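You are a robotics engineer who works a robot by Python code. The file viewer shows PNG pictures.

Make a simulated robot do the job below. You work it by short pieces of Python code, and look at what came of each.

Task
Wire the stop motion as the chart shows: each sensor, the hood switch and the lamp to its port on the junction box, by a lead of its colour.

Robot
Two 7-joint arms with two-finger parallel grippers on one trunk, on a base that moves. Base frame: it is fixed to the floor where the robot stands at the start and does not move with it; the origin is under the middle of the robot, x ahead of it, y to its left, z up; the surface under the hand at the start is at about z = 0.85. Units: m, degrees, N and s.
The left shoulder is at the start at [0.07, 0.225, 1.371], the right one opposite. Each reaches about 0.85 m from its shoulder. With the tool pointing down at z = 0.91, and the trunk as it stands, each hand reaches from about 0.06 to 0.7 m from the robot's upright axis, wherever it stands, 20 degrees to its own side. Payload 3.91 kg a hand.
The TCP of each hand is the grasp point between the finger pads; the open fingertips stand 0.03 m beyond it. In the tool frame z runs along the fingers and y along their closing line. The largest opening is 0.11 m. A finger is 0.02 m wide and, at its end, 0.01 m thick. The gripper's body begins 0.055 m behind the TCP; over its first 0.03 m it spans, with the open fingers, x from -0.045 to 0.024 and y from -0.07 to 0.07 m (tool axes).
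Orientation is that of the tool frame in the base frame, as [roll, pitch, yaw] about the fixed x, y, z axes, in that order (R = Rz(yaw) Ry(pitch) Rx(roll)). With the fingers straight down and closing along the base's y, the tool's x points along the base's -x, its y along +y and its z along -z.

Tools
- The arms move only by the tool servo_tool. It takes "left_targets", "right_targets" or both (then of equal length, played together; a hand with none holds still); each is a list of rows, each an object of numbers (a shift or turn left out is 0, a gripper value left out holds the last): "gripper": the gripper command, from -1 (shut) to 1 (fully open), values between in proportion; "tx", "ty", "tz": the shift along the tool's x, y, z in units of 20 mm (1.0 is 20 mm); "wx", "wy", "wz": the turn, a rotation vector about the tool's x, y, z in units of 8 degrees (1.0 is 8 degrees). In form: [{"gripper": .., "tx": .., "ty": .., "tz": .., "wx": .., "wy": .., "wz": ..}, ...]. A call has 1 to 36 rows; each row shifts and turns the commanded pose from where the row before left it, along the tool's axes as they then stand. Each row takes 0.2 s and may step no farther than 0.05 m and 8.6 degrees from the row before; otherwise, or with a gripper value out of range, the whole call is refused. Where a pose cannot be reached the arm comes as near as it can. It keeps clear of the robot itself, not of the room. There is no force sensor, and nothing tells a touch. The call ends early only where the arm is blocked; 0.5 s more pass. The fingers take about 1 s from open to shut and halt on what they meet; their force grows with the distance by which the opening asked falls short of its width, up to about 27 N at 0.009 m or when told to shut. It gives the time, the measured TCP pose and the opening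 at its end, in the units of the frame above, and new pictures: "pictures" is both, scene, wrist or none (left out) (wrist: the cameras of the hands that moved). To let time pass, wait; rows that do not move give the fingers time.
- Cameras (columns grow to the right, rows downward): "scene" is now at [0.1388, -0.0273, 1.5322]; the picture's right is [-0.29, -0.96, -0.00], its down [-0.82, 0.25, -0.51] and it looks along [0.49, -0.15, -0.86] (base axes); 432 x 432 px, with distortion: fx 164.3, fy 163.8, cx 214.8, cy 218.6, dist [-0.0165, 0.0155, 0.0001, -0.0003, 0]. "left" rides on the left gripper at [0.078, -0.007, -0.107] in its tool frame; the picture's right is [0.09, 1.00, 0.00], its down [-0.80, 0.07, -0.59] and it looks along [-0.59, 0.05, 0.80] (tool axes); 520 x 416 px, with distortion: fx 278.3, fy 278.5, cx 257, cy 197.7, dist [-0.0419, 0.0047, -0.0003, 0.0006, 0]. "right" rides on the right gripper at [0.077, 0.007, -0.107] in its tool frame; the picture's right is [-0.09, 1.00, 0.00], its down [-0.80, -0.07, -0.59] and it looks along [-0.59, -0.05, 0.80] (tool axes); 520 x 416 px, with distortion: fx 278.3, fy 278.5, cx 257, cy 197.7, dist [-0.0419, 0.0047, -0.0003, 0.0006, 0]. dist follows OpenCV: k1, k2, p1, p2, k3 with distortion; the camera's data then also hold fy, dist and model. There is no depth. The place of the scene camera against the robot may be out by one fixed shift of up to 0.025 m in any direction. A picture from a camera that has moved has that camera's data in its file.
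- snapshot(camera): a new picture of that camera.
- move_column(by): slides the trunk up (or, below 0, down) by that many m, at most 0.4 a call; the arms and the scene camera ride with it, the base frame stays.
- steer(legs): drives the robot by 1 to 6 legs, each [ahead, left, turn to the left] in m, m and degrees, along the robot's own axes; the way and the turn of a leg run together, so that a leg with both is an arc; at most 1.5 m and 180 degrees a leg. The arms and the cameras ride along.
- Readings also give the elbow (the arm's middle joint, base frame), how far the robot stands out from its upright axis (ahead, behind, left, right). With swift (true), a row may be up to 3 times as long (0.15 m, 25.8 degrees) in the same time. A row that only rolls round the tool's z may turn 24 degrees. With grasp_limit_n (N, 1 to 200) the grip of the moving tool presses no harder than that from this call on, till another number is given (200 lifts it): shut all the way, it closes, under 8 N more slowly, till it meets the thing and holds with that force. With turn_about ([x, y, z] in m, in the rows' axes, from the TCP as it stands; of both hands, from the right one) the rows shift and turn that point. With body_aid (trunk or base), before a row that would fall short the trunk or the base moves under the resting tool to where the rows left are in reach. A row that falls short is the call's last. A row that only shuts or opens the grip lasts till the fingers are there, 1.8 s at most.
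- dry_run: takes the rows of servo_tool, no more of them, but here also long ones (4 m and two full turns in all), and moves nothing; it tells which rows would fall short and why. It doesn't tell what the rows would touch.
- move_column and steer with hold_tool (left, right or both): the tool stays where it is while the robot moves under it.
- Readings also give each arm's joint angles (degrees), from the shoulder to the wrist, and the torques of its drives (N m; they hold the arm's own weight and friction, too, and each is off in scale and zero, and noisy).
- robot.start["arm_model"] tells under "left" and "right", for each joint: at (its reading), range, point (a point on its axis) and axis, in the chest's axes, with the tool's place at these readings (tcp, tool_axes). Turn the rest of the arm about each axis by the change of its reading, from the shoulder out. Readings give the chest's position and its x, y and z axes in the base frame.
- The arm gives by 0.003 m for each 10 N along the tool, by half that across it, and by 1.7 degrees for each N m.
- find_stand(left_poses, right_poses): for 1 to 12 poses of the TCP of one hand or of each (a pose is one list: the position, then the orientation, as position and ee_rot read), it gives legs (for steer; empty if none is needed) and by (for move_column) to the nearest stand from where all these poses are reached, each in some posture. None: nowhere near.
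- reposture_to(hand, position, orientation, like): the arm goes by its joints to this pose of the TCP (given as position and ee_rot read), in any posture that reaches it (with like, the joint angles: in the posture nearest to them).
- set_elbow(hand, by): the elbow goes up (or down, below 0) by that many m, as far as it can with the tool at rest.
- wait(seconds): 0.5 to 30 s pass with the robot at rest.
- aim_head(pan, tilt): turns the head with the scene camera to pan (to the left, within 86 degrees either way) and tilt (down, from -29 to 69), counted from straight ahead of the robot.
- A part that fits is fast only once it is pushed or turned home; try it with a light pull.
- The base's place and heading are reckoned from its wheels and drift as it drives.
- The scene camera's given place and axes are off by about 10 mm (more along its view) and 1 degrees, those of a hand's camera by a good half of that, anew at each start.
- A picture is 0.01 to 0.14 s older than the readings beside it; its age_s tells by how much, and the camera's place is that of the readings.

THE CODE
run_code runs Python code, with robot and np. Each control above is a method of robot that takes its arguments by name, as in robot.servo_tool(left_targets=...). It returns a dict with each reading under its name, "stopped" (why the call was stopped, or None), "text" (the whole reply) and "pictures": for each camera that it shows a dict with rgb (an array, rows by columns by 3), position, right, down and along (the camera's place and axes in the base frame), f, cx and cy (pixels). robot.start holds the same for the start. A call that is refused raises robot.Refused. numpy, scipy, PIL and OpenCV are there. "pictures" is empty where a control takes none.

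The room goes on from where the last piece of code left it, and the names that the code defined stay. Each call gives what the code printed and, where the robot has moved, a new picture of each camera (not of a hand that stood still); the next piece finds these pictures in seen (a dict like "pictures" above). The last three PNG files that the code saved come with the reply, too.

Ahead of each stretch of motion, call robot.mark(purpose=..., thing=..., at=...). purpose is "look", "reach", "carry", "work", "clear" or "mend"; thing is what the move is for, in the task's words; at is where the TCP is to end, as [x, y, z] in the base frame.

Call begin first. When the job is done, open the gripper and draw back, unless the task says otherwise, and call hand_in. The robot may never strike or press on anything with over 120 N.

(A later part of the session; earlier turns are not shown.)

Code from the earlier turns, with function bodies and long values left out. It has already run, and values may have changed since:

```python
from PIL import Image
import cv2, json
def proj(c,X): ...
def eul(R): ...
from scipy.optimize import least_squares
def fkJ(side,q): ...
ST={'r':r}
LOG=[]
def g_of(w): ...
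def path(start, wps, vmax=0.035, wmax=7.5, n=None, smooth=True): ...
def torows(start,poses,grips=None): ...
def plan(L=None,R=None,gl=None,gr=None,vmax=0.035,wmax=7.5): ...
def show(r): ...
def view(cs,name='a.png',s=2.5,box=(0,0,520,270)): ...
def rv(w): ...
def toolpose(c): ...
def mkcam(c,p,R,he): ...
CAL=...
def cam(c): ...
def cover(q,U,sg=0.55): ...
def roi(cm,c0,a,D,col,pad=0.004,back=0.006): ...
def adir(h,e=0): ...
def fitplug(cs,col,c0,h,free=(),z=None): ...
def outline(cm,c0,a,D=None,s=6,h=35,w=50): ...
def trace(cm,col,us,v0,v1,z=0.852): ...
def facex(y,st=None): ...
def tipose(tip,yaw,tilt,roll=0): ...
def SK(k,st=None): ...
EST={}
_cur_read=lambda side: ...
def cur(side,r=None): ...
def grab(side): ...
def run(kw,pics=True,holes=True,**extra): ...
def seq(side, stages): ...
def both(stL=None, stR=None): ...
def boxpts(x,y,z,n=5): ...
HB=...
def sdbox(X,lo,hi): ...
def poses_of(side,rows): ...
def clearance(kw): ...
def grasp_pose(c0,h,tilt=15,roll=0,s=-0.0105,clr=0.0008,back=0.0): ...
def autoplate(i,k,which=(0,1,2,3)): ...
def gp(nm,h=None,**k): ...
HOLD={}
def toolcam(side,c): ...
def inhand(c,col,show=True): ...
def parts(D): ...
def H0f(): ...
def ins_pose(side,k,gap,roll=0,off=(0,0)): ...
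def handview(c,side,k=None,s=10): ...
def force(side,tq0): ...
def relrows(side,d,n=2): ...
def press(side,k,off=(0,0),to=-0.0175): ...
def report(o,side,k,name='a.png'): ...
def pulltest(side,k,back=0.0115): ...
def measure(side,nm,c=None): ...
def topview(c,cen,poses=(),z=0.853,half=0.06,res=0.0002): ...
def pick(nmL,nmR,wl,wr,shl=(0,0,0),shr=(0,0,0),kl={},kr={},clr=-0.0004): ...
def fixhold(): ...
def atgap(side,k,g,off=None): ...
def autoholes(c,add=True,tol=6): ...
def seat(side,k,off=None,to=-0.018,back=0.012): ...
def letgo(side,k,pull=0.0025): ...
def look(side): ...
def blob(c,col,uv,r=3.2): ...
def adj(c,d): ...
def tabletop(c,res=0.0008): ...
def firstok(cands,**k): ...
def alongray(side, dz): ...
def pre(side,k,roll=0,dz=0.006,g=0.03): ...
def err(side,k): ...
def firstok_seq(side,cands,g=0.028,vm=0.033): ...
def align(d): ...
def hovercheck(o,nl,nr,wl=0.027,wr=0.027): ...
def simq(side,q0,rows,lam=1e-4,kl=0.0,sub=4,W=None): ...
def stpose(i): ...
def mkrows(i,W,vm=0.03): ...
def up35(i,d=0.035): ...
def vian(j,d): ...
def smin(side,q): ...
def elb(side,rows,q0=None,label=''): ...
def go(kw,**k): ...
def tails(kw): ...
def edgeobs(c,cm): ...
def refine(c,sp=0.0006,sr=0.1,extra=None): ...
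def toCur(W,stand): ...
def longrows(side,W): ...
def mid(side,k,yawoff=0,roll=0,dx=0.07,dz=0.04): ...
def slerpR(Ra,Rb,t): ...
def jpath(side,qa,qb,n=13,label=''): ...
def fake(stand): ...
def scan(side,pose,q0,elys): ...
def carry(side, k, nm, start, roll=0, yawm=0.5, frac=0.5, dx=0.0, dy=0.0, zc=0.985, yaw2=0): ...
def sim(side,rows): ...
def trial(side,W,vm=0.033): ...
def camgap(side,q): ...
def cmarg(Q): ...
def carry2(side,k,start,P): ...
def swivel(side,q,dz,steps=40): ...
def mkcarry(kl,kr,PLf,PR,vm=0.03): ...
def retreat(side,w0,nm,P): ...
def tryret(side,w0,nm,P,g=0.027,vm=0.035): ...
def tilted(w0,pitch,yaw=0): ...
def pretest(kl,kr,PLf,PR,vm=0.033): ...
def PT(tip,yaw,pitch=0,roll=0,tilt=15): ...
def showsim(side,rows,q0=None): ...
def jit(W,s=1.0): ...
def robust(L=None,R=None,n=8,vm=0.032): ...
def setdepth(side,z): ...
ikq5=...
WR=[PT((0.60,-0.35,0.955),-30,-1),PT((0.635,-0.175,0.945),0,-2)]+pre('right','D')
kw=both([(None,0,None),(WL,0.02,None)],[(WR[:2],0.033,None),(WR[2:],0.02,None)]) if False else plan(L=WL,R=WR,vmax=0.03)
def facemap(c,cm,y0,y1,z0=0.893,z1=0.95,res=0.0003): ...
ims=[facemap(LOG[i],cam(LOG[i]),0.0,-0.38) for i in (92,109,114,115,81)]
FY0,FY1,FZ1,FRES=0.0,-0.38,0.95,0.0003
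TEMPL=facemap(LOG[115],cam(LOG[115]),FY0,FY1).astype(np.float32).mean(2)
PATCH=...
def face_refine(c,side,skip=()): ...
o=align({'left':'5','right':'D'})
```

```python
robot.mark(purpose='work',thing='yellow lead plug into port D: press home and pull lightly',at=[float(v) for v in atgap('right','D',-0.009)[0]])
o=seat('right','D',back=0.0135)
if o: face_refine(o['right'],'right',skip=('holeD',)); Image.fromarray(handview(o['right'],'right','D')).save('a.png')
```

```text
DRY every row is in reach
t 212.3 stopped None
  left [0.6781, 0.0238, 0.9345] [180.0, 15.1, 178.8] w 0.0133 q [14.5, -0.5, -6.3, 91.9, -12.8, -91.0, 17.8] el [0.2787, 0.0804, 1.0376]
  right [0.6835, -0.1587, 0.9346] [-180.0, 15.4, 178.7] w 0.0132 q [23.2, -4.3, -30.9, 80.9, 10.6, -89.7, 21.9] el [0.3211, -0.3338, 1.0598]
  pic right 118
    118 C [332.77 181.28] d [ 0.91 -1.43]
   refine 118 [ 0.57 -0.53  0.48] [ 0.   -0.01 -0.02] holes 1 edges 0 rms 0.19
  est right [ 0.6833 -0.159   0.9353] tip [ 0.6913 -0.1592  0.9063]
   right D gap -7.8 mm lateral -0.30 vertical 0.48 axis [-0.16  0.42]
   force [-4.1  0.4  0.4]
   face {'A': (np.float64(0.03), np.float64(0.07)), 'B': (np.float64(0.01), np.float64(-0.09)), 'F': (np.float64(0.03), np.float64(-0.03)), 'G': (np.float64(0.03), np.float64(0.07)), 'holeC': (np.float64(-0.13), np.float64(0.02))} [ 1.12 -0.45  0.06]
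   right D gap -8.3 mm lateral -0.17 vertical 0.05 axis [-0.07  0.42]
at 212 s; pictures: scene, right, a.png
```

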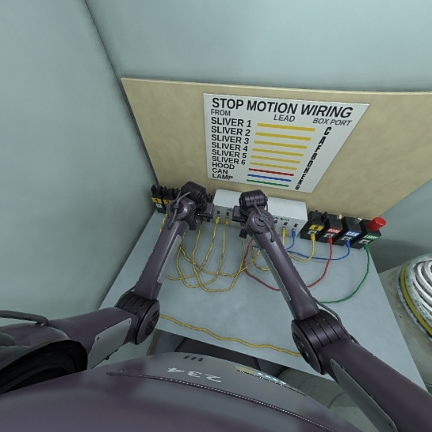

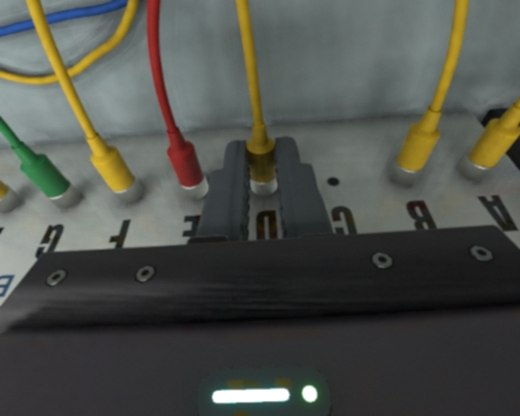

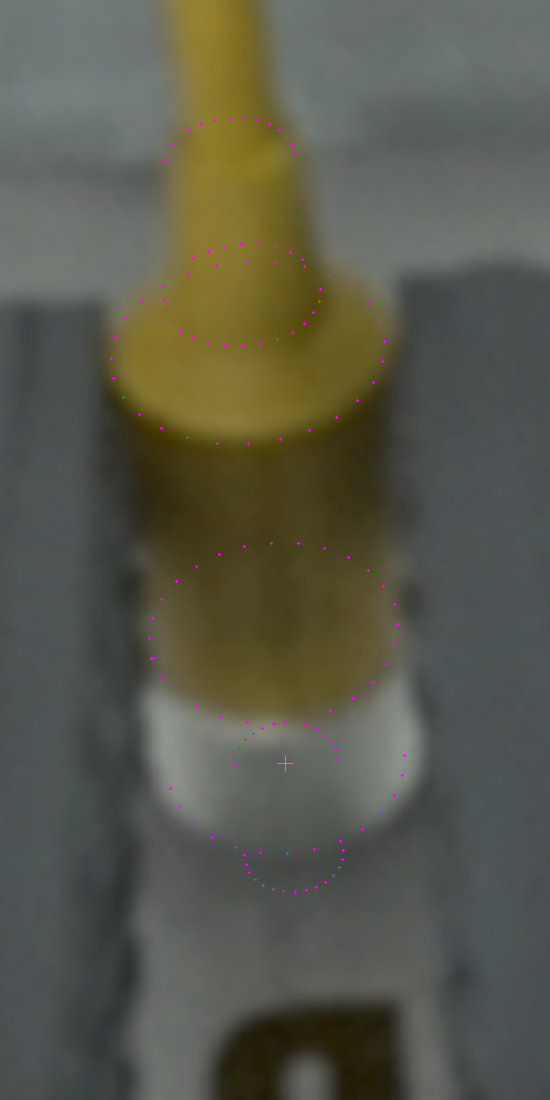

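```python
w0=letgo('right','D',0.0035)
def retreat_low(side,w0,nm,P):
    W=retreat(side,w0,nm,dict(P,back=0.02)); h=W[-1]
    near=(h[0]+[0.045,P.get('ny',0.0),0.018],slerpR(h[1],W[2][1],0.2))
    return W[:3]+[near,h]
out=[]
for P in [dict(pf=0,pm=0,ym=0.5,zc=0.965,dx=0.02,ny=0.02),dict(pf=0,pm=-3,ym=0.5,zc=0.965,dx=0.03,ny=0.03)]:
    W=retreat_low('right',w0,'y6R',P); kw={'right_targets':seq('right',[(None,0,g_of(0.027)),(W,0.035,None)])}; print(len(kw['right_targets']),robot.dry_run(**kw)['text'][:200]); showsim('right',kw['right_targets'])
    g6=gp('y6R',clr=0); robust(R=W+[g6],n=8,vm=0.035); out.append((kw,W))
print(np.round(sim('right',plan(R=W+[g6])['right_targets'])[2][-3:],2))
```

```text
18 every row is in reach
     q4 [ 81  84  91  98 105 110 115 120 125 129 132 135 137 138 138 138 137 137]
     q5 [11 11 12 13 17 20 23 26 29 32 36 41 46 53 60 68 74 77]
     q6 [ -90  -93  -97 -100 -102 -104 -106 -107 -108 -108 -106 -104 -102  -99  -96  -93  -88  -85]
     q7 [22 22 23 26 32 38 45 51 57 62 65 68 69 68 64 58 50 45]
     el y [-0.33 -0.33 -0.34 -0.36 -0.39 -0.42 -0.44 -0.47 -0.5  -0.52 -0.54 -0.56 -0.57 -0.58 -0.58 -0.56 -0.53 -0.5 ] cam 14.3
   jittered: 0 of 8 fail []
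18 every row is in reach
     q4 [ 81  84  91  98 105 110 116 121 125 129 132 135 137 138 139 138 137 137]
     q5 [11 11 12 14 17 20 23 27 30 33 37 41 47 53 61 69 76 79]
     q6 [ -90  -93  -97 -100 -101 -103 -104 -105 -105 -105 -104 -102 -100  -98  -95  -92  -88  -85]
     q7 [22 22 23 26 32 39 45 52 58 63 68 71 72 72 68 62 51 44]
     el y [-0.33 -0.33 -0.34 -0.36 -0.39 -0.42 -0.45 -0.48 -0.5  -0.53 -0.55 -0.56 -0.58 -0.58 -0.58 -0.57 -0.54 -0.51] cam 14.3
   jittered: 0 of 8 fail []
[[-0.09 -0.41 -0.17]
 [-0.13 -0.35 -0.19]
 [-0.13 -0.29 -0.21]]
at 212 s; pictures: scene
```

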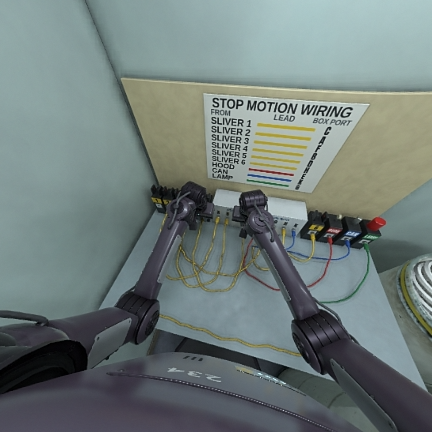

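```python
hb=gp('y6R',back=0.022); g6=gp('y6R',clr=0)
Wm=retreat('right',w0,'y6R',dict(pf=0,pm=0,ym=0.45,zc=0.972,dx=0.02))[:3]
kw1={'right_targets':seq('right',[(None,0,g_of(0.027)),(Wm,0.036,None)])}; print(robot.dry_run(**kw1)['text']); Q=showsim('right',kw1['right_targets']); robust(R=Wm,n=6,vm=0.036)
for q5 in(10,30):
    qb=ikq5('right',hb,[-50,5,10,138,q5,-85,80],q5); jpath('right',Q[-1],qb)
    Qg=showsim('right',torows(hb,path(hb,[g6],0.008)),qb); print('     grasp',np.round(Qg[-1]),np.round(fkJ('right',Qg[-1])[3][3],2))
```

```text
every row is in reach
     q4 [ 81  84  91  99 104 110 114 119 123 127 129]
     q5 [11 11 12 14 17 20 23 26 29 32 33]
     q6 [ -90  -93  -97 -100 -102 -104 -106 -108 -110 -111 -111]
     q7 [22 22 23 27 33 39 46 52 58 64 66]
     el y [-0.33 -0.33 -0.34 -0.36 -0.39 -0.42 -0.44 -0.47 -0.49 -0.51 -0.52] cam 14.3
   jittered: 0 of 6 fail []
 q [-60.   8.  11. 140.  10. -82.  84.]
   tip x [0.48 0.48 0.47 0.46 0.45 0.44 0.43 0.41 0.39 0.37 0.35 0.32 0.29] 
   tip y [-0.32 -0.32 -0.32 -0.33 -0.33 -0.35 -0.36 -0.38 -0.4  -0.42 -0.44 -0.46 -0.49] 
   tip z [0.944 0.938 0.931 0.924 0.916 0.908 0.9   0.893 0.886 0.88  0.876 0.874 0.875] 
   el y [-0.52 -0.51 -0.5  -0.5  -0.49 -0.48 -0.47 -0.46 -0.45 -0.44 -0.43 -0.42 -0.41] 
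   chest x [ 0.09  0.07  0.05  0.02 -0.   -0.03 -0.05 -0.08 -0.1  -0.12 -0.14 -0.16 -0.18] 
   chest y [-0.38 -0.37 -0.36 -0.36 -0.35 -0.34 -0.33 -0.32 -0.31 -0.3  -0.29 -0.28 -0.27]
     q4 [139 138 137 136]
     q5 [10 10 10 10]
     q6 [-81 -80 -79 -79]
     q7 [84 84 83 83]
     el y [-0.41 -0.41 -0.41 -0.41] cam 224.0
     grasp [-58.   7.  11. 136.  10. -79.  83.] [-0.18 -0.26 -0.17]
 q [-59.  13.   4. 140.  30. -82.  72.]
   tip x [0.48 0.48 0.47 0.46 0.45 0.43 0.42 0.4  0.38 0.36 0.34 0.32 0.29] 
   tip y [-0.32 -0.32 -0.32 -0.33 -0.34 -0.35 -0.36 -0.38 -0.39 -0.42 -0.44 -0.46 -0.49] 
   tip z [0.944 0.936 0.928 0.92  0.912 0.904 0.896 0.889 0.883 0.878 0.874 0.873 0.875] 
   el y [-0.52 -0.52 -0.51 -0.5  -0.49 -0.49 -0.48 -0.47 -0.47 -0.46 -0.45 -0.44 -0.44] 
   chest x [ 0.09  0.07  0.05  0.02 -0.   -0.03 -0.05 -0.07 -0.09 -0.12 -0.14 -0.16 -0.17] 
   chest y [-0.38 -0.38 -0.37 -0.36 -0.35 -0.35 -0.34 -0.33 -0.32 -0.32 -0.31 -0.3  -0.29]
     q4 [139 138 136 136]
     q5 [30 29 29 29]
     q6 [-81 -80 -79 -79]
     q7 [71 70 69 68]
     el y [-0.43 -0.42 -0.41 -0.41] cam 156.0
     grasp [-57.   9.   6. 136.  29. -79.  68.] [-0.17 -0.27 -0.18]
at 212 s; pictures: scene
```

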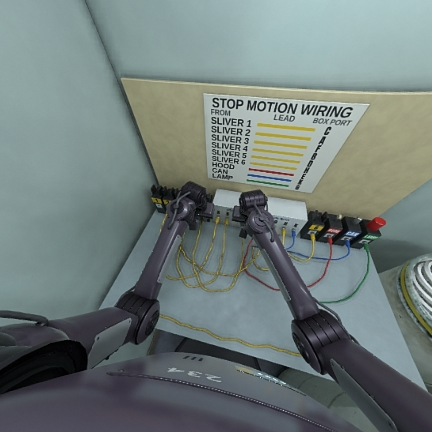

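```python
hb=gp('y6R',back=0.025); qb=ikq5('right',hb,[-50,5,10,138,15,-85,80],15)
Wm=retreat('right',w0,'y6R',dict(pf=0,pm=-3,ym=0.45,zc=0.972,dx=0.02))[:3]
kw1={'right_targets':seq('right',[(None,0,g_of(0.027)),(Wm,0.036,None)])}; Q=sim('right',kw1['right_targets'])[0]
clearance(kw1); t=robot.dry_run(**kw1)['text']; print(t,np.round(qb))
def repost(side,pose,q):
    r=robot.reposture_to(hand=side,position=[float(v) for v in pose[0]],orientation=[float(v) for v in eul(pose[1])],like=[float(v) for v in q]); ST['r']=r; EST.pop(side,None); show(r)
if 'every' in t:
    robot.mark(purpose='reach',thing='last yellow lead (right plug), after letting go of the plug in port D',at=[float(v) for v in hb[0]])
    run(kw1,pics=False); qa=np.array(ST['r']['right_joint angles']); print('posture off by',np.abs(qa-Q[-1]).max())
    if np.abs(qa-Q[-1]).max()<8:
        repost('right',hb,qb); cR_=measure('right','y6R'); view([cR_])
        c=look('left'); print(np.round(err('left','5')*1000,2)); Image.fromarray(handview(c,'left','5')).save('b.png')
```

```text
clear right {('body', 'fork'): (np.float64(0.0159), 0)}
  hands 0.067
every row is in reach [-60.  10.   9. 141.  15. -82.  81.]
t 216.0 stopped None
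  left [0.678, 0.0243, 0.935] [179.9, 15.2, 178.8] w 0.0133 q [14.6, -0.4, -6.3, 91.7, -12.8, -91.0, 17.8] el [0.2787, 0.0804, 1.0376]
  right [0.4797, -0.3156, 0.9739] [177.7, 16.8, 128.4] w 0.0272 q [1.6, 36.1, -42.9, 130.2, 32.2, -108.2, 68.9] el [0.2048, -0.5281, 1.0732]
posture off by 1.2309352001631595
t 218.7 stopped None
  left [0.6779, 0.0243, 0.935] [179.9, 15.2, 178.8] w 0.0133 q [14.7, -0.4, -6.4, 91.2, -12.8, -90.7, 17.8] el [0.2812, 0.0759, 1.0402]
  right [0.2906, -0.4783, 0.9073] [179.9, 14.8, 87.8] w 0.0272 q [-60.4, 11.6, 7.3, 140.6, 18.9, -81.8, 80.0] el [-0.0611, -0.4276, 1.1639]
y6R [ 0.2909 -0.5025  0.857 ] -91.6 rms 0.08 moved [-0.1 -0.4  0. ] 0.6
    120 C [ 23.61 191.31] d [0.63 0.48]
   refine 120 [-0.33 -0.54 -0.37] [-0.03  0.03  0.08] holes 1 edges 58 rms 0.55
[ 2.09 -2.24  0.55]
   left 5 gap 2.1 mm lateral -2.24 vertical 0.55 axis [-0.02 -0.07]
at 219 s; pictures: scene, right, a.png, b.png
```

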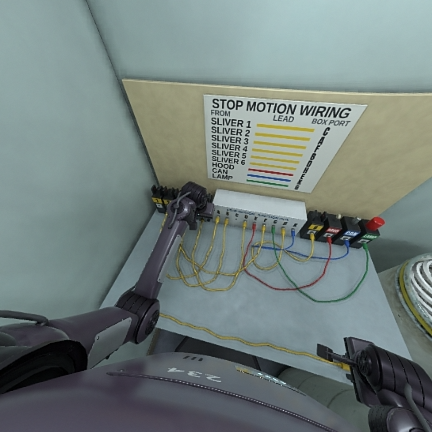

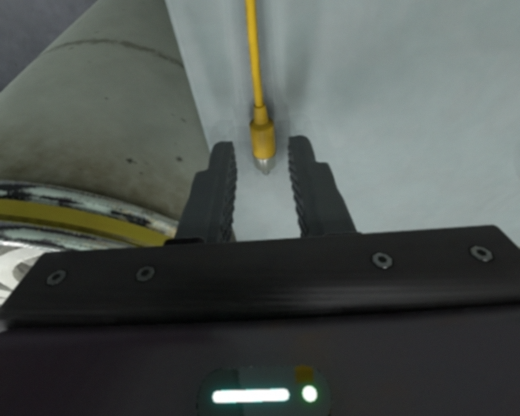

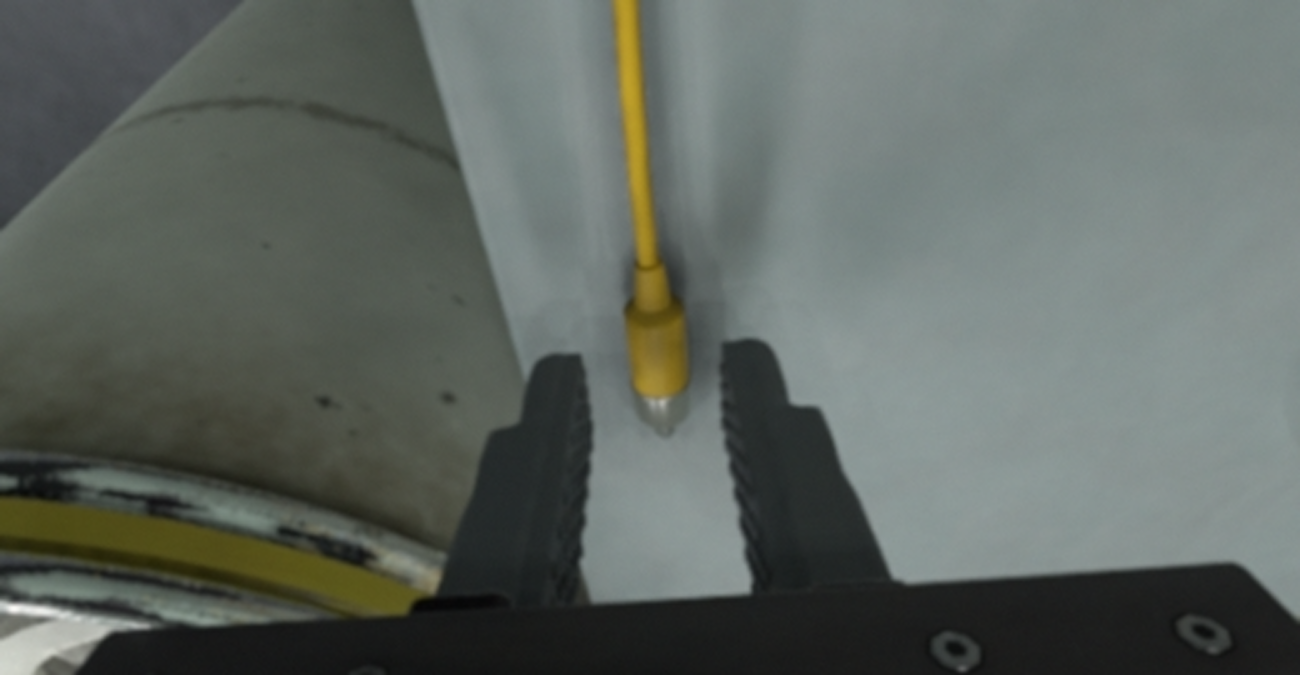

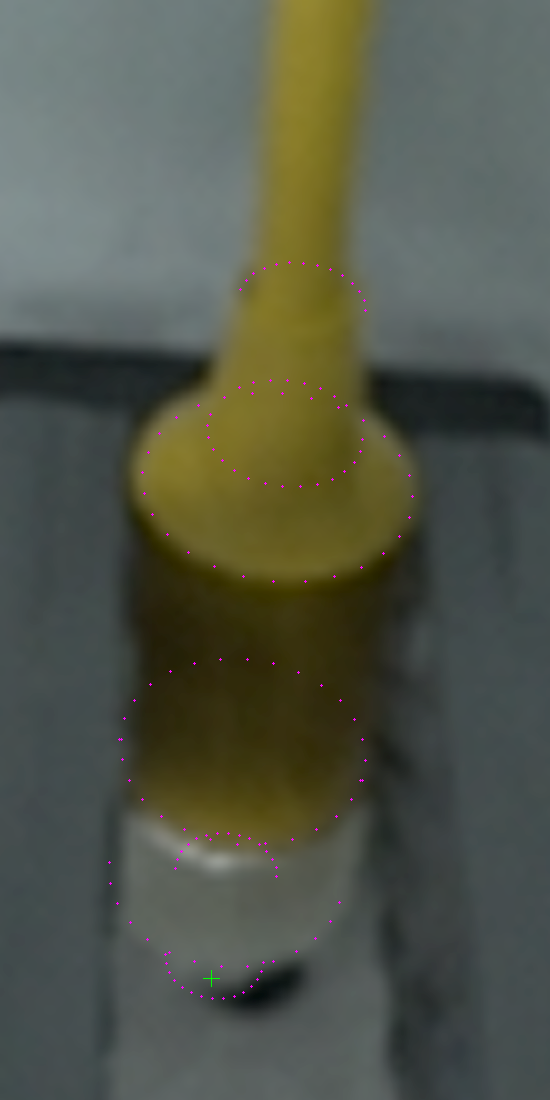

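```python
robot.mark(purpose='work',thing='yellow lead plug into sensor 5: press home and pull lightly',at=[float(v) for v in atgap('left','5',-0.009)[0]])
o=run({'left_targets':torows(cur('left'),[atgap('left','5',0.002,off=(-0.0004,0.0001))])}); e=err('left','5'); print(np.round(e*1000,2))
Image.fromarray(handview(o['left'],'left','5')).save('b.png')
if np.hypot(e[1],e[2])<0.0013: o=seat('left','5',back=0.013)
```

```text
t 219.1 stopped None
  left [0.6777, 0.0262, 0.934] [180.0, 15.2, 178.8] w 0.0133 q [14.5, -0.4, -6.0, 91.3, -12.9, -90.6, 17.5] el [0.276, 0.082, 1.0407]
  right [0.2914, -0.4784, 0.9067] [179.8, 14.9, 87.9] w 0.0272 q [-60.2, 11.6, 7.4, 140.6, 18.8, -82.0, 79.9] el [-0.0605, -0.429, 1.1625]
  pic left 121
    121 C [ 19.62 192.63] d [-1.26 -0.56]
   refine 121 [ 0.23  0.36 -0.04] [0.01 0.02 0.11] holes 1 edges 56 rms 0.38
  est left [0.6779 0.026  0.934 ] tip [0.6857 0.0259 0.905 ]
[ 2.64  0.1  -0.34]
   left 5 gap 2.6 mm lateral 0.10 vertical -0.34 axis [-0.01 -0.07]
DRY every row is in reach
t 221.4 stopped None
  left [0.6886, 0.0264, 0.9345] [179.9, 15.7, 178.9] w 0.0133 q [16.1, -0.2, -6.3, 89.5, -12.5, -89.8, 17.6] el [0.2886, 0.0816, 1.045]
  right [0.2926, -0.4782, 0.9065] [179.9, 14.9, 87.9] w 0.0272 q [-60.1, 11.6, 7.4, 140.5, 18.8, -82.1, 79.9] el [-0.0575, -0.4271, 1.1637]
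  pic left 122
   refine 122 [-0.25 -0.2  -0.61] [-0.05  0.03  0.02] holes 0 edges 50 rms 0.23
  est left [0.6882 0.0256 0.9342] tip [0.6963 0.0255 0.9053]
   left 5 gap -7.9 mm lateral -0.04 vertical 0.13 axis [0.04 0.42]
   force [-5.1 -2.2  0.1]
at 221 s; pictures: scene, left, b.png, a.png
```

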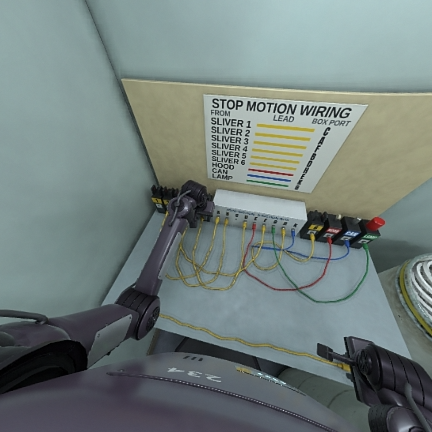

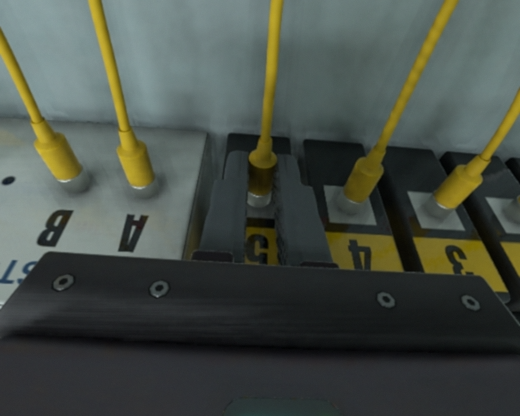

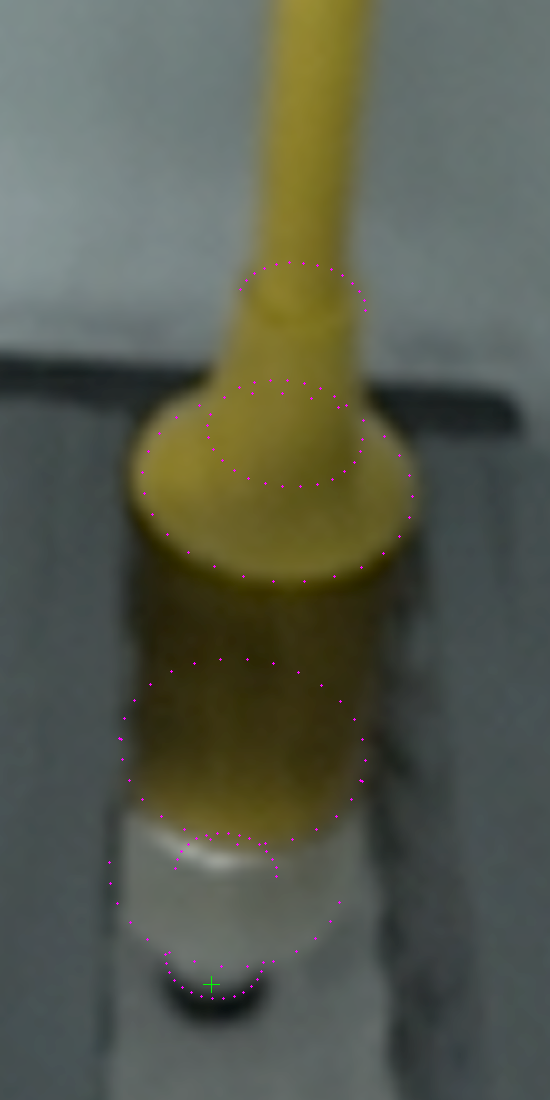

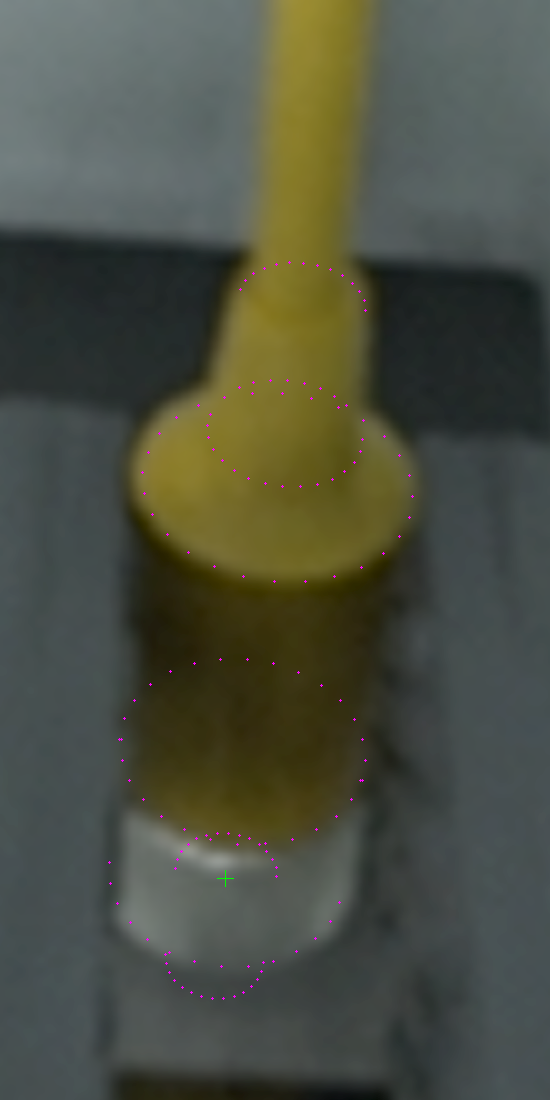

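```python
w0=letgo('left','5',0.003); w0t=tilted(w0,-5)
hb=gp('y6L',back=0.024); g6=gp('y6L',clr=0); t6=g6[0]+0.03*g6[1][:,2]
far=tilted((w0t[0]+[-0.07,0.02,0.03],w0t[1]),-3,15)
kw1={'left_targets':seq('left',[(None,0,g_of(0.027)),([w0t,far],0.033,None)])}; print(robot.dry_run(**kw1)['text']); Q=showsim('left',kw1['left_targets']); robust(L=[w0t,far],n=8)
for q5 in(-45,-35,-25):
    qb=ikq5('left',hb,[-55,14,11,141,q5,-88,129],q5); jpath('left',Q[-1],qb)
    Qg=showsim('left',torows(hb,path(hb,[g6],0.008)),qb); print('     grasp',np.round(Qg[-1]),np.round(fkJ('left',Qg[-1])[3][3],2))
    Ql=showsim('left',torows(g6,path(g6,[PT(t6+[0.012,-0.004,0.016],89,-1),PT(t6+[0.04,-0.004,0.032],87,-4)],0.015)),Qg[-1])
```

```text
every row is in reach
     q4 [ 90  94 101 108 115 117]
     q5 [-12 -13 -12  -9  -6  -5]
     q6 [-90 -90 -91 -93 -95 -96]
     q7 [18 18 20 25 32 35]
     el y [0.08 0.08 0.09 0.11 0.13 0.14] cam 14.5
   jittered: 0 of 8 fail []
 q [-52.   9.  14. 140. -45. -88. 133.]
   tip x [0.61 0.59 0.57 0.55 0.52 0.5  0.47 0.44 0.42 0.39 0.36 0.33 0.3 ] 
   tip y [0.05 0.06 0.07 0.08 0.08 0.09 0.1  0.11 0.12 0.13 0.14 0.15 0.16] 
   tip z [0.971 0.955 0.939 0.926 0.913 0.903 0.894 0.886 0.881 0.877 0.875 0.875 0.877] 
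   el y [0.14 0.14 0.14 0.14 0.14 0.14 0.14 0.14 0.14 0.14 0.14 0.14 0.14] 
   chest x [ 0.1   0.08  0.05  0.03  0.01 -0.02 -0.04 -0.06 -0.08 -0.1  -0.12 -0.14 -0.15] 
   chest y [0.28 0.28 0.28 0.28 0.28 0.28 0.28 0.28 0.28 0.28 0.28 0.28 0.28]
     q4 [139 138 137 136 135]
     q5 [-45 -45 -45 -45 -45]
     q6 [-88 -87 -86 -85 -84]
     q7 [134 135 136 138 139]
     el y [0.14 0.15 0.16 0.17 0.17] cam 542.6
     grasp [-51.  16.  12. 135. -45. -84. 139.] [-0.14  0.31 -0.2 ]
     q4 [136 137 138 138 139]
     q5 [-45 -45 -45 -45 -45]
     q6 [-85 -87 -88 -88 -88]
     q7 [137 135 133 131 130]
     el y [0.16 0.15 0.14 0.14 0.14] cam 514.4
 q [-54.  13.  11. 140. -35. -87. 128.]
   tip x [0.61 0.59 0.57 0.54 0.52 0.49 0.47 0.44 0.41 0.38 0.36 0.33 0.3 ] 
   tip y [0.05 0.06 0.07 0.08 0.09 0.1  0.11 0.12 0.13 0.14 0.14 0.15 0.16] 
   tip z [0.971 0.953 0.937 0.923 0.911 0.9   0.891 0.884 0.879 0.875 0.874 0.875 0.877] 
   el y [0.14 0.14 0.14 0.14 0.14 0.15 0.15 0.15 0.15 0.15 0.15 0.16 0.16] 
   chest x [ 0.1   0.08  0.05  0.03  0.   -0.02 -0.04 -0.06 -0.08 -0.1  -0.12 -0.14 -0.16] 
   chest y [0.28 0.28 0.28 0.28 0.29 0.29 0.29 0.29 0.29 0.29 0.3  0.3  0.3 ]
     q4 [140 138 137 136 136]
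     q5 [-35 -35 -35 -35 -35]
     q6 [-87 -86 -85 -84 -84]
     q7 [128 130 131 132 132]
     el y [0.16 0.17 0.17 0.18 0.18] cam 503.0
     grasp [-53.  18.   9. 136. -35. -84. 132.] [-0.15  0.32 -0.19]
     q4 [136 138 138 139 139]
     q5 [-35 -35 -35 -36 -36]
     q6 [-85 -86 -87 -87 -87]
     q7 [131 129 127 126 125]
     el y [0.18 0.17 0.16 0.16 0.15] cam 476.7
 q [-55.  17.   8. 140. -25. -87. 123.]
   tip x [0.61 0.59 0.57 0.54 0.52 0.49 0.46 0.44 0.41 0.38 0.36 0.33 0.3 ] 
   tip y [0.05 0.06 0.07 0.08 0.09 0.1  0.11 0.12 0.13 0.14 0.15 0.15 0.16] 
   tip z [0.971 0.952 0.936 0.921 0.908 0.897 0.889 0.882 0.877 0.874 0.873 0.874 0.877] 
   el y [0.14 0.14 0.14 0.15 0.15 0.15 0.16 0.16 0.16 0.17 0.17 0.17 0.17] 
   chest x [ 0.1   0.07  0.05  0.03  0.   -0.02 -0.04 -0.07 -0.09 -0.11 -0.12 -0.14 -0.16] 
   chest y [0.28 0.28 0.29 0.29 0.29 0.29 0.3  0.3  0.3  0.31 0.31 0.31 0.32]
     q4 [140 139 138 137 136]
     q5 [-25 -25 -25 -25 -25]
     q6 [-86 -86 -85 -84 -83]
     q7 [123 124 125 125 126]
     el y [0.18 0.18 0.19 0.19 0.19] cam 463.9
     grasp [-54.  21.   7. 136. -25. -83. 126.] [-0.15  0.33 -0.18]
     q4 [137 138 139 139 139]
     q5 [-25 -25 -25 -26 -26]
     q6 [-84 -86 -86 -87 -87]
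     q7 [125 123 122 121 120]
     el y [0.19 0.18 0.18 0.17 0.17] cam 439.5
at 221 s; pictures: scene
```

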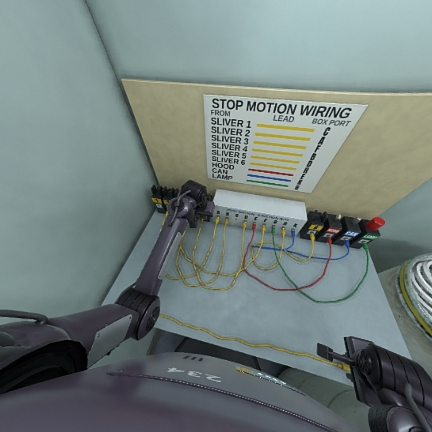

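```python
far=tilted((w0t[0]+[-0.08,0.025,0.05],w0t[1]),-3,15)
kw1={'left_targets':seq('left',[(None,0,g_of(0.027)),([w0t,far],0.033,None)])}; t=robot.dry_run(**kw1)['text']; print(t); Q=showsim('left',kw1['left_targets']); good=robust(L=[w0t,far],n=8)
hb=gp('y6L',back=0.027); qb=ikq5('left',hb,[-55,14,11,141,-38,-88,129],-38); jpath('left',Q[-1],qb); clearance(kw1)
if good and 'every' in t and qb[3]<142.5:
    robot.mark(purpose='clear',thing='yellow lead plug in sensor 5',at=[float(v) for v in far[0]])
    run(kw1,pics=False); qa=np.array(ST['r']['left_joint angles']); print('posture off by',np.abs(qa-Q[-1]).max())
    if np.abs(qa-Q[-1]).max()<8:
        robot.mark(purpose='reach',thing='last yellow lead (left plug)',at=[float(v) for v in hb[0]])
        repost('left',hb,qb); EST.clear()
        oo={'left':grab('left'),'right':grab('right')}; hovercheck(oo,'y6L','y6R')
```

```text
every row is in reach
     q4 [ 90  93 100 107 113 119 121]
     q5 [-12 -13 -12 -10  -8  -7  -6]
     q6 [ -90  -90  -91  -93  -96  -98 -100]
     q7 [18 18 19 23 27 31 34]
     el y [0.08 0.08 0.09 0.1  0.11 0.13 0.13] cam 14.5
   jittered: 0 of 8 fail []
 q [-53.  11.  12. 141. -38. -88. 129.]
   tip x [0.6  0.58 0.56 0.54 0.51 0.49 0.46 0.44 0.41 0.39 0.36 0.33 0.3 ] 
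   tip y [0.05 0.06 0.07 0.08 0.09 0.1  0.11 0.12 0.13 0.14 0.14 0.15 0.16] 
   tip z [0.991 0.973 0.956 0.94  0.927 0.915 0.904 0.896 0.889 0.884 0.881 0.879 0.88 ] 
   el y [0.13 0.14 0.14 0.14 0.14 0.14 0.14 0.14 0.14 0.14 0.15 0.15 0.15] 
   chest x [ 0.1   0.07  0.05  0.03  0.   -0.02 -0.04 -0.06 -0.08 -0.1  -0.12 -0.14 -0.16] 
   chest y [0.27 0.28 0.28 0.28 0.28 0.28 0.28 0.28 0.28 0.29 0.29 0.29 0.29]
  clear left {('body', 'box'): (np.float64(0.0194), 0), ('body', 'fork'): (np.float64(0.0149), 0)}
  hands 0.366
t 224.5 stopped None
  left [0.5948, 0.0475, 1.0178] [179.5, 23.1, -166.7] w 0.0273 q [2.0, 9.3, -11.9, 120.6, -5.9, -100.0, 32.5] el [0.2138, 0.1269, 1.0299]
  right [0.2917, -0.4783, 0.9064] [179.8, 14.9, 87.9] w 0.0272 q [-60.1, 11.7, 7.4, 140.5, 18.8, -82.1, 79.9] el [-0.0595, -0.4311, 1.1618]
posture off by 1.0640414804062672
t 227.7 stopped None
  left [0.3054, 0.1519, 0.9091] [179.9, 15.1, -91.1] w 0.0273 q [-54.0, 12.4, 11.0, 140.9, -32.9, -88.0, 125.1] el [-0.0426, 0.1509, 1.1373]
  right [0.2903, -0.4782, 0.9063] [179.7, 14.9, 87.9] w 0.0272 q [-60.1, 11.7, 7.4, 140.7, 18.8, -82.4, 79.9] el [-0.0598, -0.4281, 1.1625]
y6L [0.3056 0.1771 0.857 ] 88.7 rms 0.068 moved [ 0.7  1.1 -0. ] -0.4
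y6R [ 0.2916 -0.5015  0.857 ] -91.4 rms 0.076 moved [ 0.7  1.1 -0. ] 0.1
at 228 s; pictures: scene, left, b.png
```

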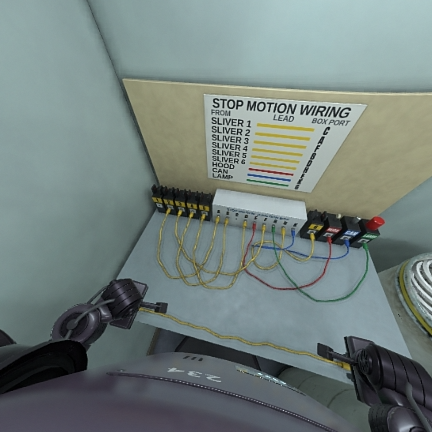

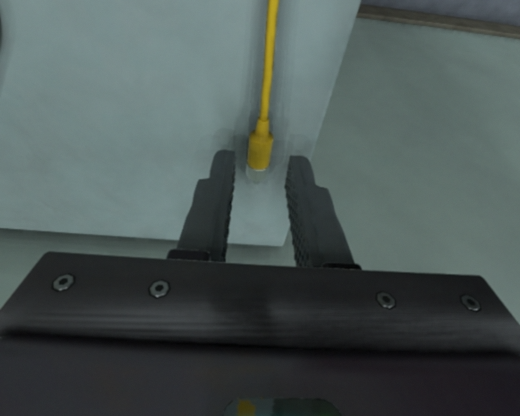

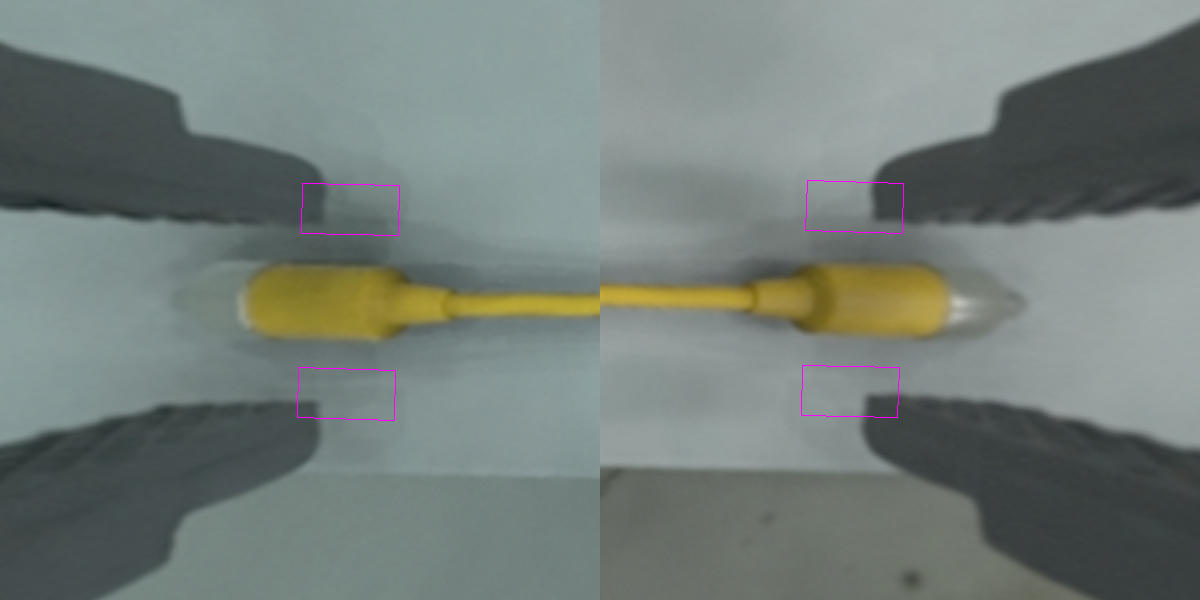

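```python
print(ST['r']['stands out'],ST['r']['robot x, y, heading'],{k:(np.round(v.min(0),3),np.round(v.max(0),3)) for k,v in HB.items()})
gL,gR=gp('y6L',clr=0),gp('y6R',clr=0); tL=gL[0]+0.03*gL[1][:,2]; tR=gR[0]+0.03*gR[1][:,2]
robust([gL],[gR],n=6,vm=0.008)
WL1=[PT(tL+[0.012,-0.003,0.016],88,-2),PT(tL+[0.05,-0.003,0.034],86,-6),PT(tL+[0.10,0.0,0.05],78,-12)]
WR1=[PT(tR+[0.015,0.003,0.018],-91,0),PT(tR+[0.10,0.035,0.06],-80,2),PT((0.52,-0.32,0.95),-48,0)]
kw=plan(L=[gL]+WL1,R=[gR]+WR1,vmax=0.03); print(robot.dry_run(**kw)['text'][:200]); Q=showsim('left',kw['left_targets']); showsim('right',kw['right_targets']); robust([gL]+WL1,[gR]+WR1,n=8,vm=0.03)
for roll in(0,4):
    far=carry2('left','1',gL,dict(yaw2=8,pf=-7,fz=0.03,fy=-0.015,roll=roll))[2]
    qf=ikq5('left',far,[15,3,25,95,-8,-90,-10],-8); jpath('left',Q[-1],qf,n=9)
    QQ=np.linspace(Q[-1],qf,9); print('   q6',np.round(QQ[:,5]),'sum',np.round(QQ[:,4]+QQ[:,6]))
    showsim('left',torows(far,path(far,pre('left','1',roll)+[ins_pose('left','1',-0.009,roll)],0.02)),qf)
```

```text
[0.265, 0.265, 0.354, 0.367] [0.1184, -0.1417, 0.3] {'body': (array([-0.045, -0.058, -0.12 ]), array([ 0.024,  0.058, -0.055])), 'cam': (array([ 0.06, -0.03, -0.14]), array([ 0.105,  0.03 , -0.095])), 'wrist': (array([-0.04 , -0.045, -0.24 ]), array([ 0.04 ,  0.045, -0.12 ]))}
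   jittered: 0 of 6 fail []
every row is in reach
     q4 [140 139 136 137 139 139 139 139 139 139 139 139 138]
     q5 [-33 -33 -33 -33 -33 -33 -33 -34 -34 -35 -35 -35 -35]
     q6 [-87 -86 -84 -84 -84 -85 -85 -85 -85 -84 -83 -82 -82]
     q7 [126 127 129 129 128 126 125 124 123 122 122 121 121]
     el y [0.16 0.17 0.18 0.18 0.17 0.17 0.17 0.16 0.17 0.17 0.18 0.18 0.18] cam 451.0
     q4 [138 138 138 138 137 136 135 134 132 130 128 125 124]
     q5 [18 18 17 16 14 12 10  8  6  4  2  0 -1]
     q6 [ -81  -83  -88  -93  -98 -103 -104 -106 -107 -109 -109 -110 -110]
     q7 [79 79 80 81 80 80 80 80 79 78 76 74 73]
     el y [-0.42 -0.43 -0.45 -0.46 -0.47 -0.47 -0.48 -0.48 -0.47 -0.47 -0.46 -0.45 -0.44] cam 145.1
   jittered: 0 of 8 fail []
 q [  7.  -4.  26. 107.  -8. -91. -12.]
   tip x [0.4  0.43 0.46 0.49 0.52 0.55 0.57 0.6  0.63] 
   tip y [0.17 0.19 0.21 0.23 0.24 0.24 0.25 0.24 0.23] 
   tip z [0.903 0.905 0.908 0.912 0.916 0.921 0.926 0.933 0.941] 
   el y [0.18 0.17 0.15 0.14 0.13 0.11 0.1  0.09 0.07] 
   chest x [-0.11 -0.09 -0.06 -0.03 -0.    0.03  0.06  0.09  0.12] 
   chest y [0.32 0.31 0.29 0.28 0.27 0.25 0.24 0.23 0.21]
   q6 [-82. -83. -84. -85. -86. -87. -88. -90. -91.] sum [ 85.  72.  59.  46.  33.  20.   7.  -7. -20.]
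     q4 [104  98  92  87  82  80]
     q5 [ -9 -10 -11 -10 -10 -10]
     q6 [-91 -92 -92 -91 -90 -89]
     q7 [-13 -15 -17 -16 -16 -15]
     el y [0.08 0.09 0.1  0.1  0.11 0.11] cam 8.7
 q [  5.   1.  20. 107.  -8. -90.  -6.]
   tip x [0.4  0.43 0.46 0.49 0.52 0.55 0.57 0.6  0.63] 
   tip y [0.17 0.19 0.2  0.22 0.23 0.23 0.24 0.24 0.23] 
   tip z [0.903 0.903 0.905 0.908 0.913 0.918 0.924 0.932 0.941] 
   el y [0.18 0.17 0.16 0.15 0.14 0.13 0.12 0.11 0.1 ] 
   chest x [-0.11 -0.09 -0.06 -0.04 -0.01  0.02  0.05  0.08  0.11] 
   chest y [0.32 0.31 0.3  0.29 0.28 0.27 0.26 0.25 0.24]
   q6 [-82. -83. -84. -85. -86. -87. -88. -89. -90.] sum [ 85.  73.  61.  48.  36.  23.  11.  -1. -14.]
     q4 [104  99  93  88  83  81]
     q5 [ -9 -10 -11 -11 -11 -10]
     q6 [-90 -91 -91 -90 -88 -88]
     q7 [ -7 -10 -12 -12 -11 -11]
     el y [0.1  0.1  0.11 0.12 0.12 0.13] cam 6.6
at 228 s; pictures: scene
```

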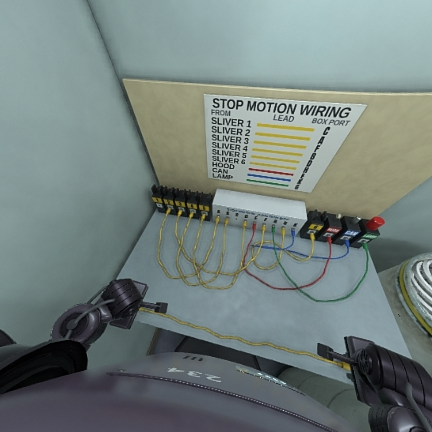

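```python
robot.mark(purpose='reach',thing='both plugs of the yellow lead for sensor 1 and port C',at=[float(v) for v in gL[0]])
o=pick('y6L','y6R',None,None,clr=0.0,shl=(0,0,-0.0002)); print(HOLD); fixhold()
```

```text
left elbow y: max 0.182 end 0.182
  clear left {}
  clear right {}
  hands 0.357
DRY every row is in reach
t 230.6 stopped None
  left [0.3055, 0.1592, 0.8806] [179.9, 15.1, -91.1] w 0.0128 q [-53.2, 18.0, 9.3, 135.9, -32.0, -83.9, 129.1] el [-0.0346, 0.1788, 1.1401]
  right [0.292, -0.4849, 0.8814] [-179.8, 14.9, 88.5] w 0.013 q [-57.3, 9.4, 7.9, 135.7, 17.9, -79.9, 77.6] el [-0.0495, -0.4163, 1.1478]
  pic left 125
  est left [0.3057 0.1588 0.8807] tip [0.3058 0.1666 0.8518]
  pic right 126
  est right [ 0.2923 -0.4849  0.8816] tip [ 0.2919 -0.4926  0.8526]
aim [0.3052 0.1599 0.8816] [ 0.292  -0.4843  0.8818]
left boundary in tool [-0.0097  0.0006  0.0272] axis [-0.9655  0.0185  0.2598] dh 1.09 rms 0.11 free z 0.8583387539497246
right boundary in tool [-0.0098 -0.0001  0.0281] axis [-0.9662 -0.0028  0.2578] dh -0.24 rms 0.117 free z 0.8594672646254972
{'left': (array([-0.0097,  0.0006,  0.0272]), array([-0.9655,  0.0185,  0.2598])), 'right': (array([-0.0098, -0.0001,  0.0281]), array([-0.9662, -0.0028,  0.2578]))}
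at 231 s; pictures: scene, right, left, a.png, b.png
```

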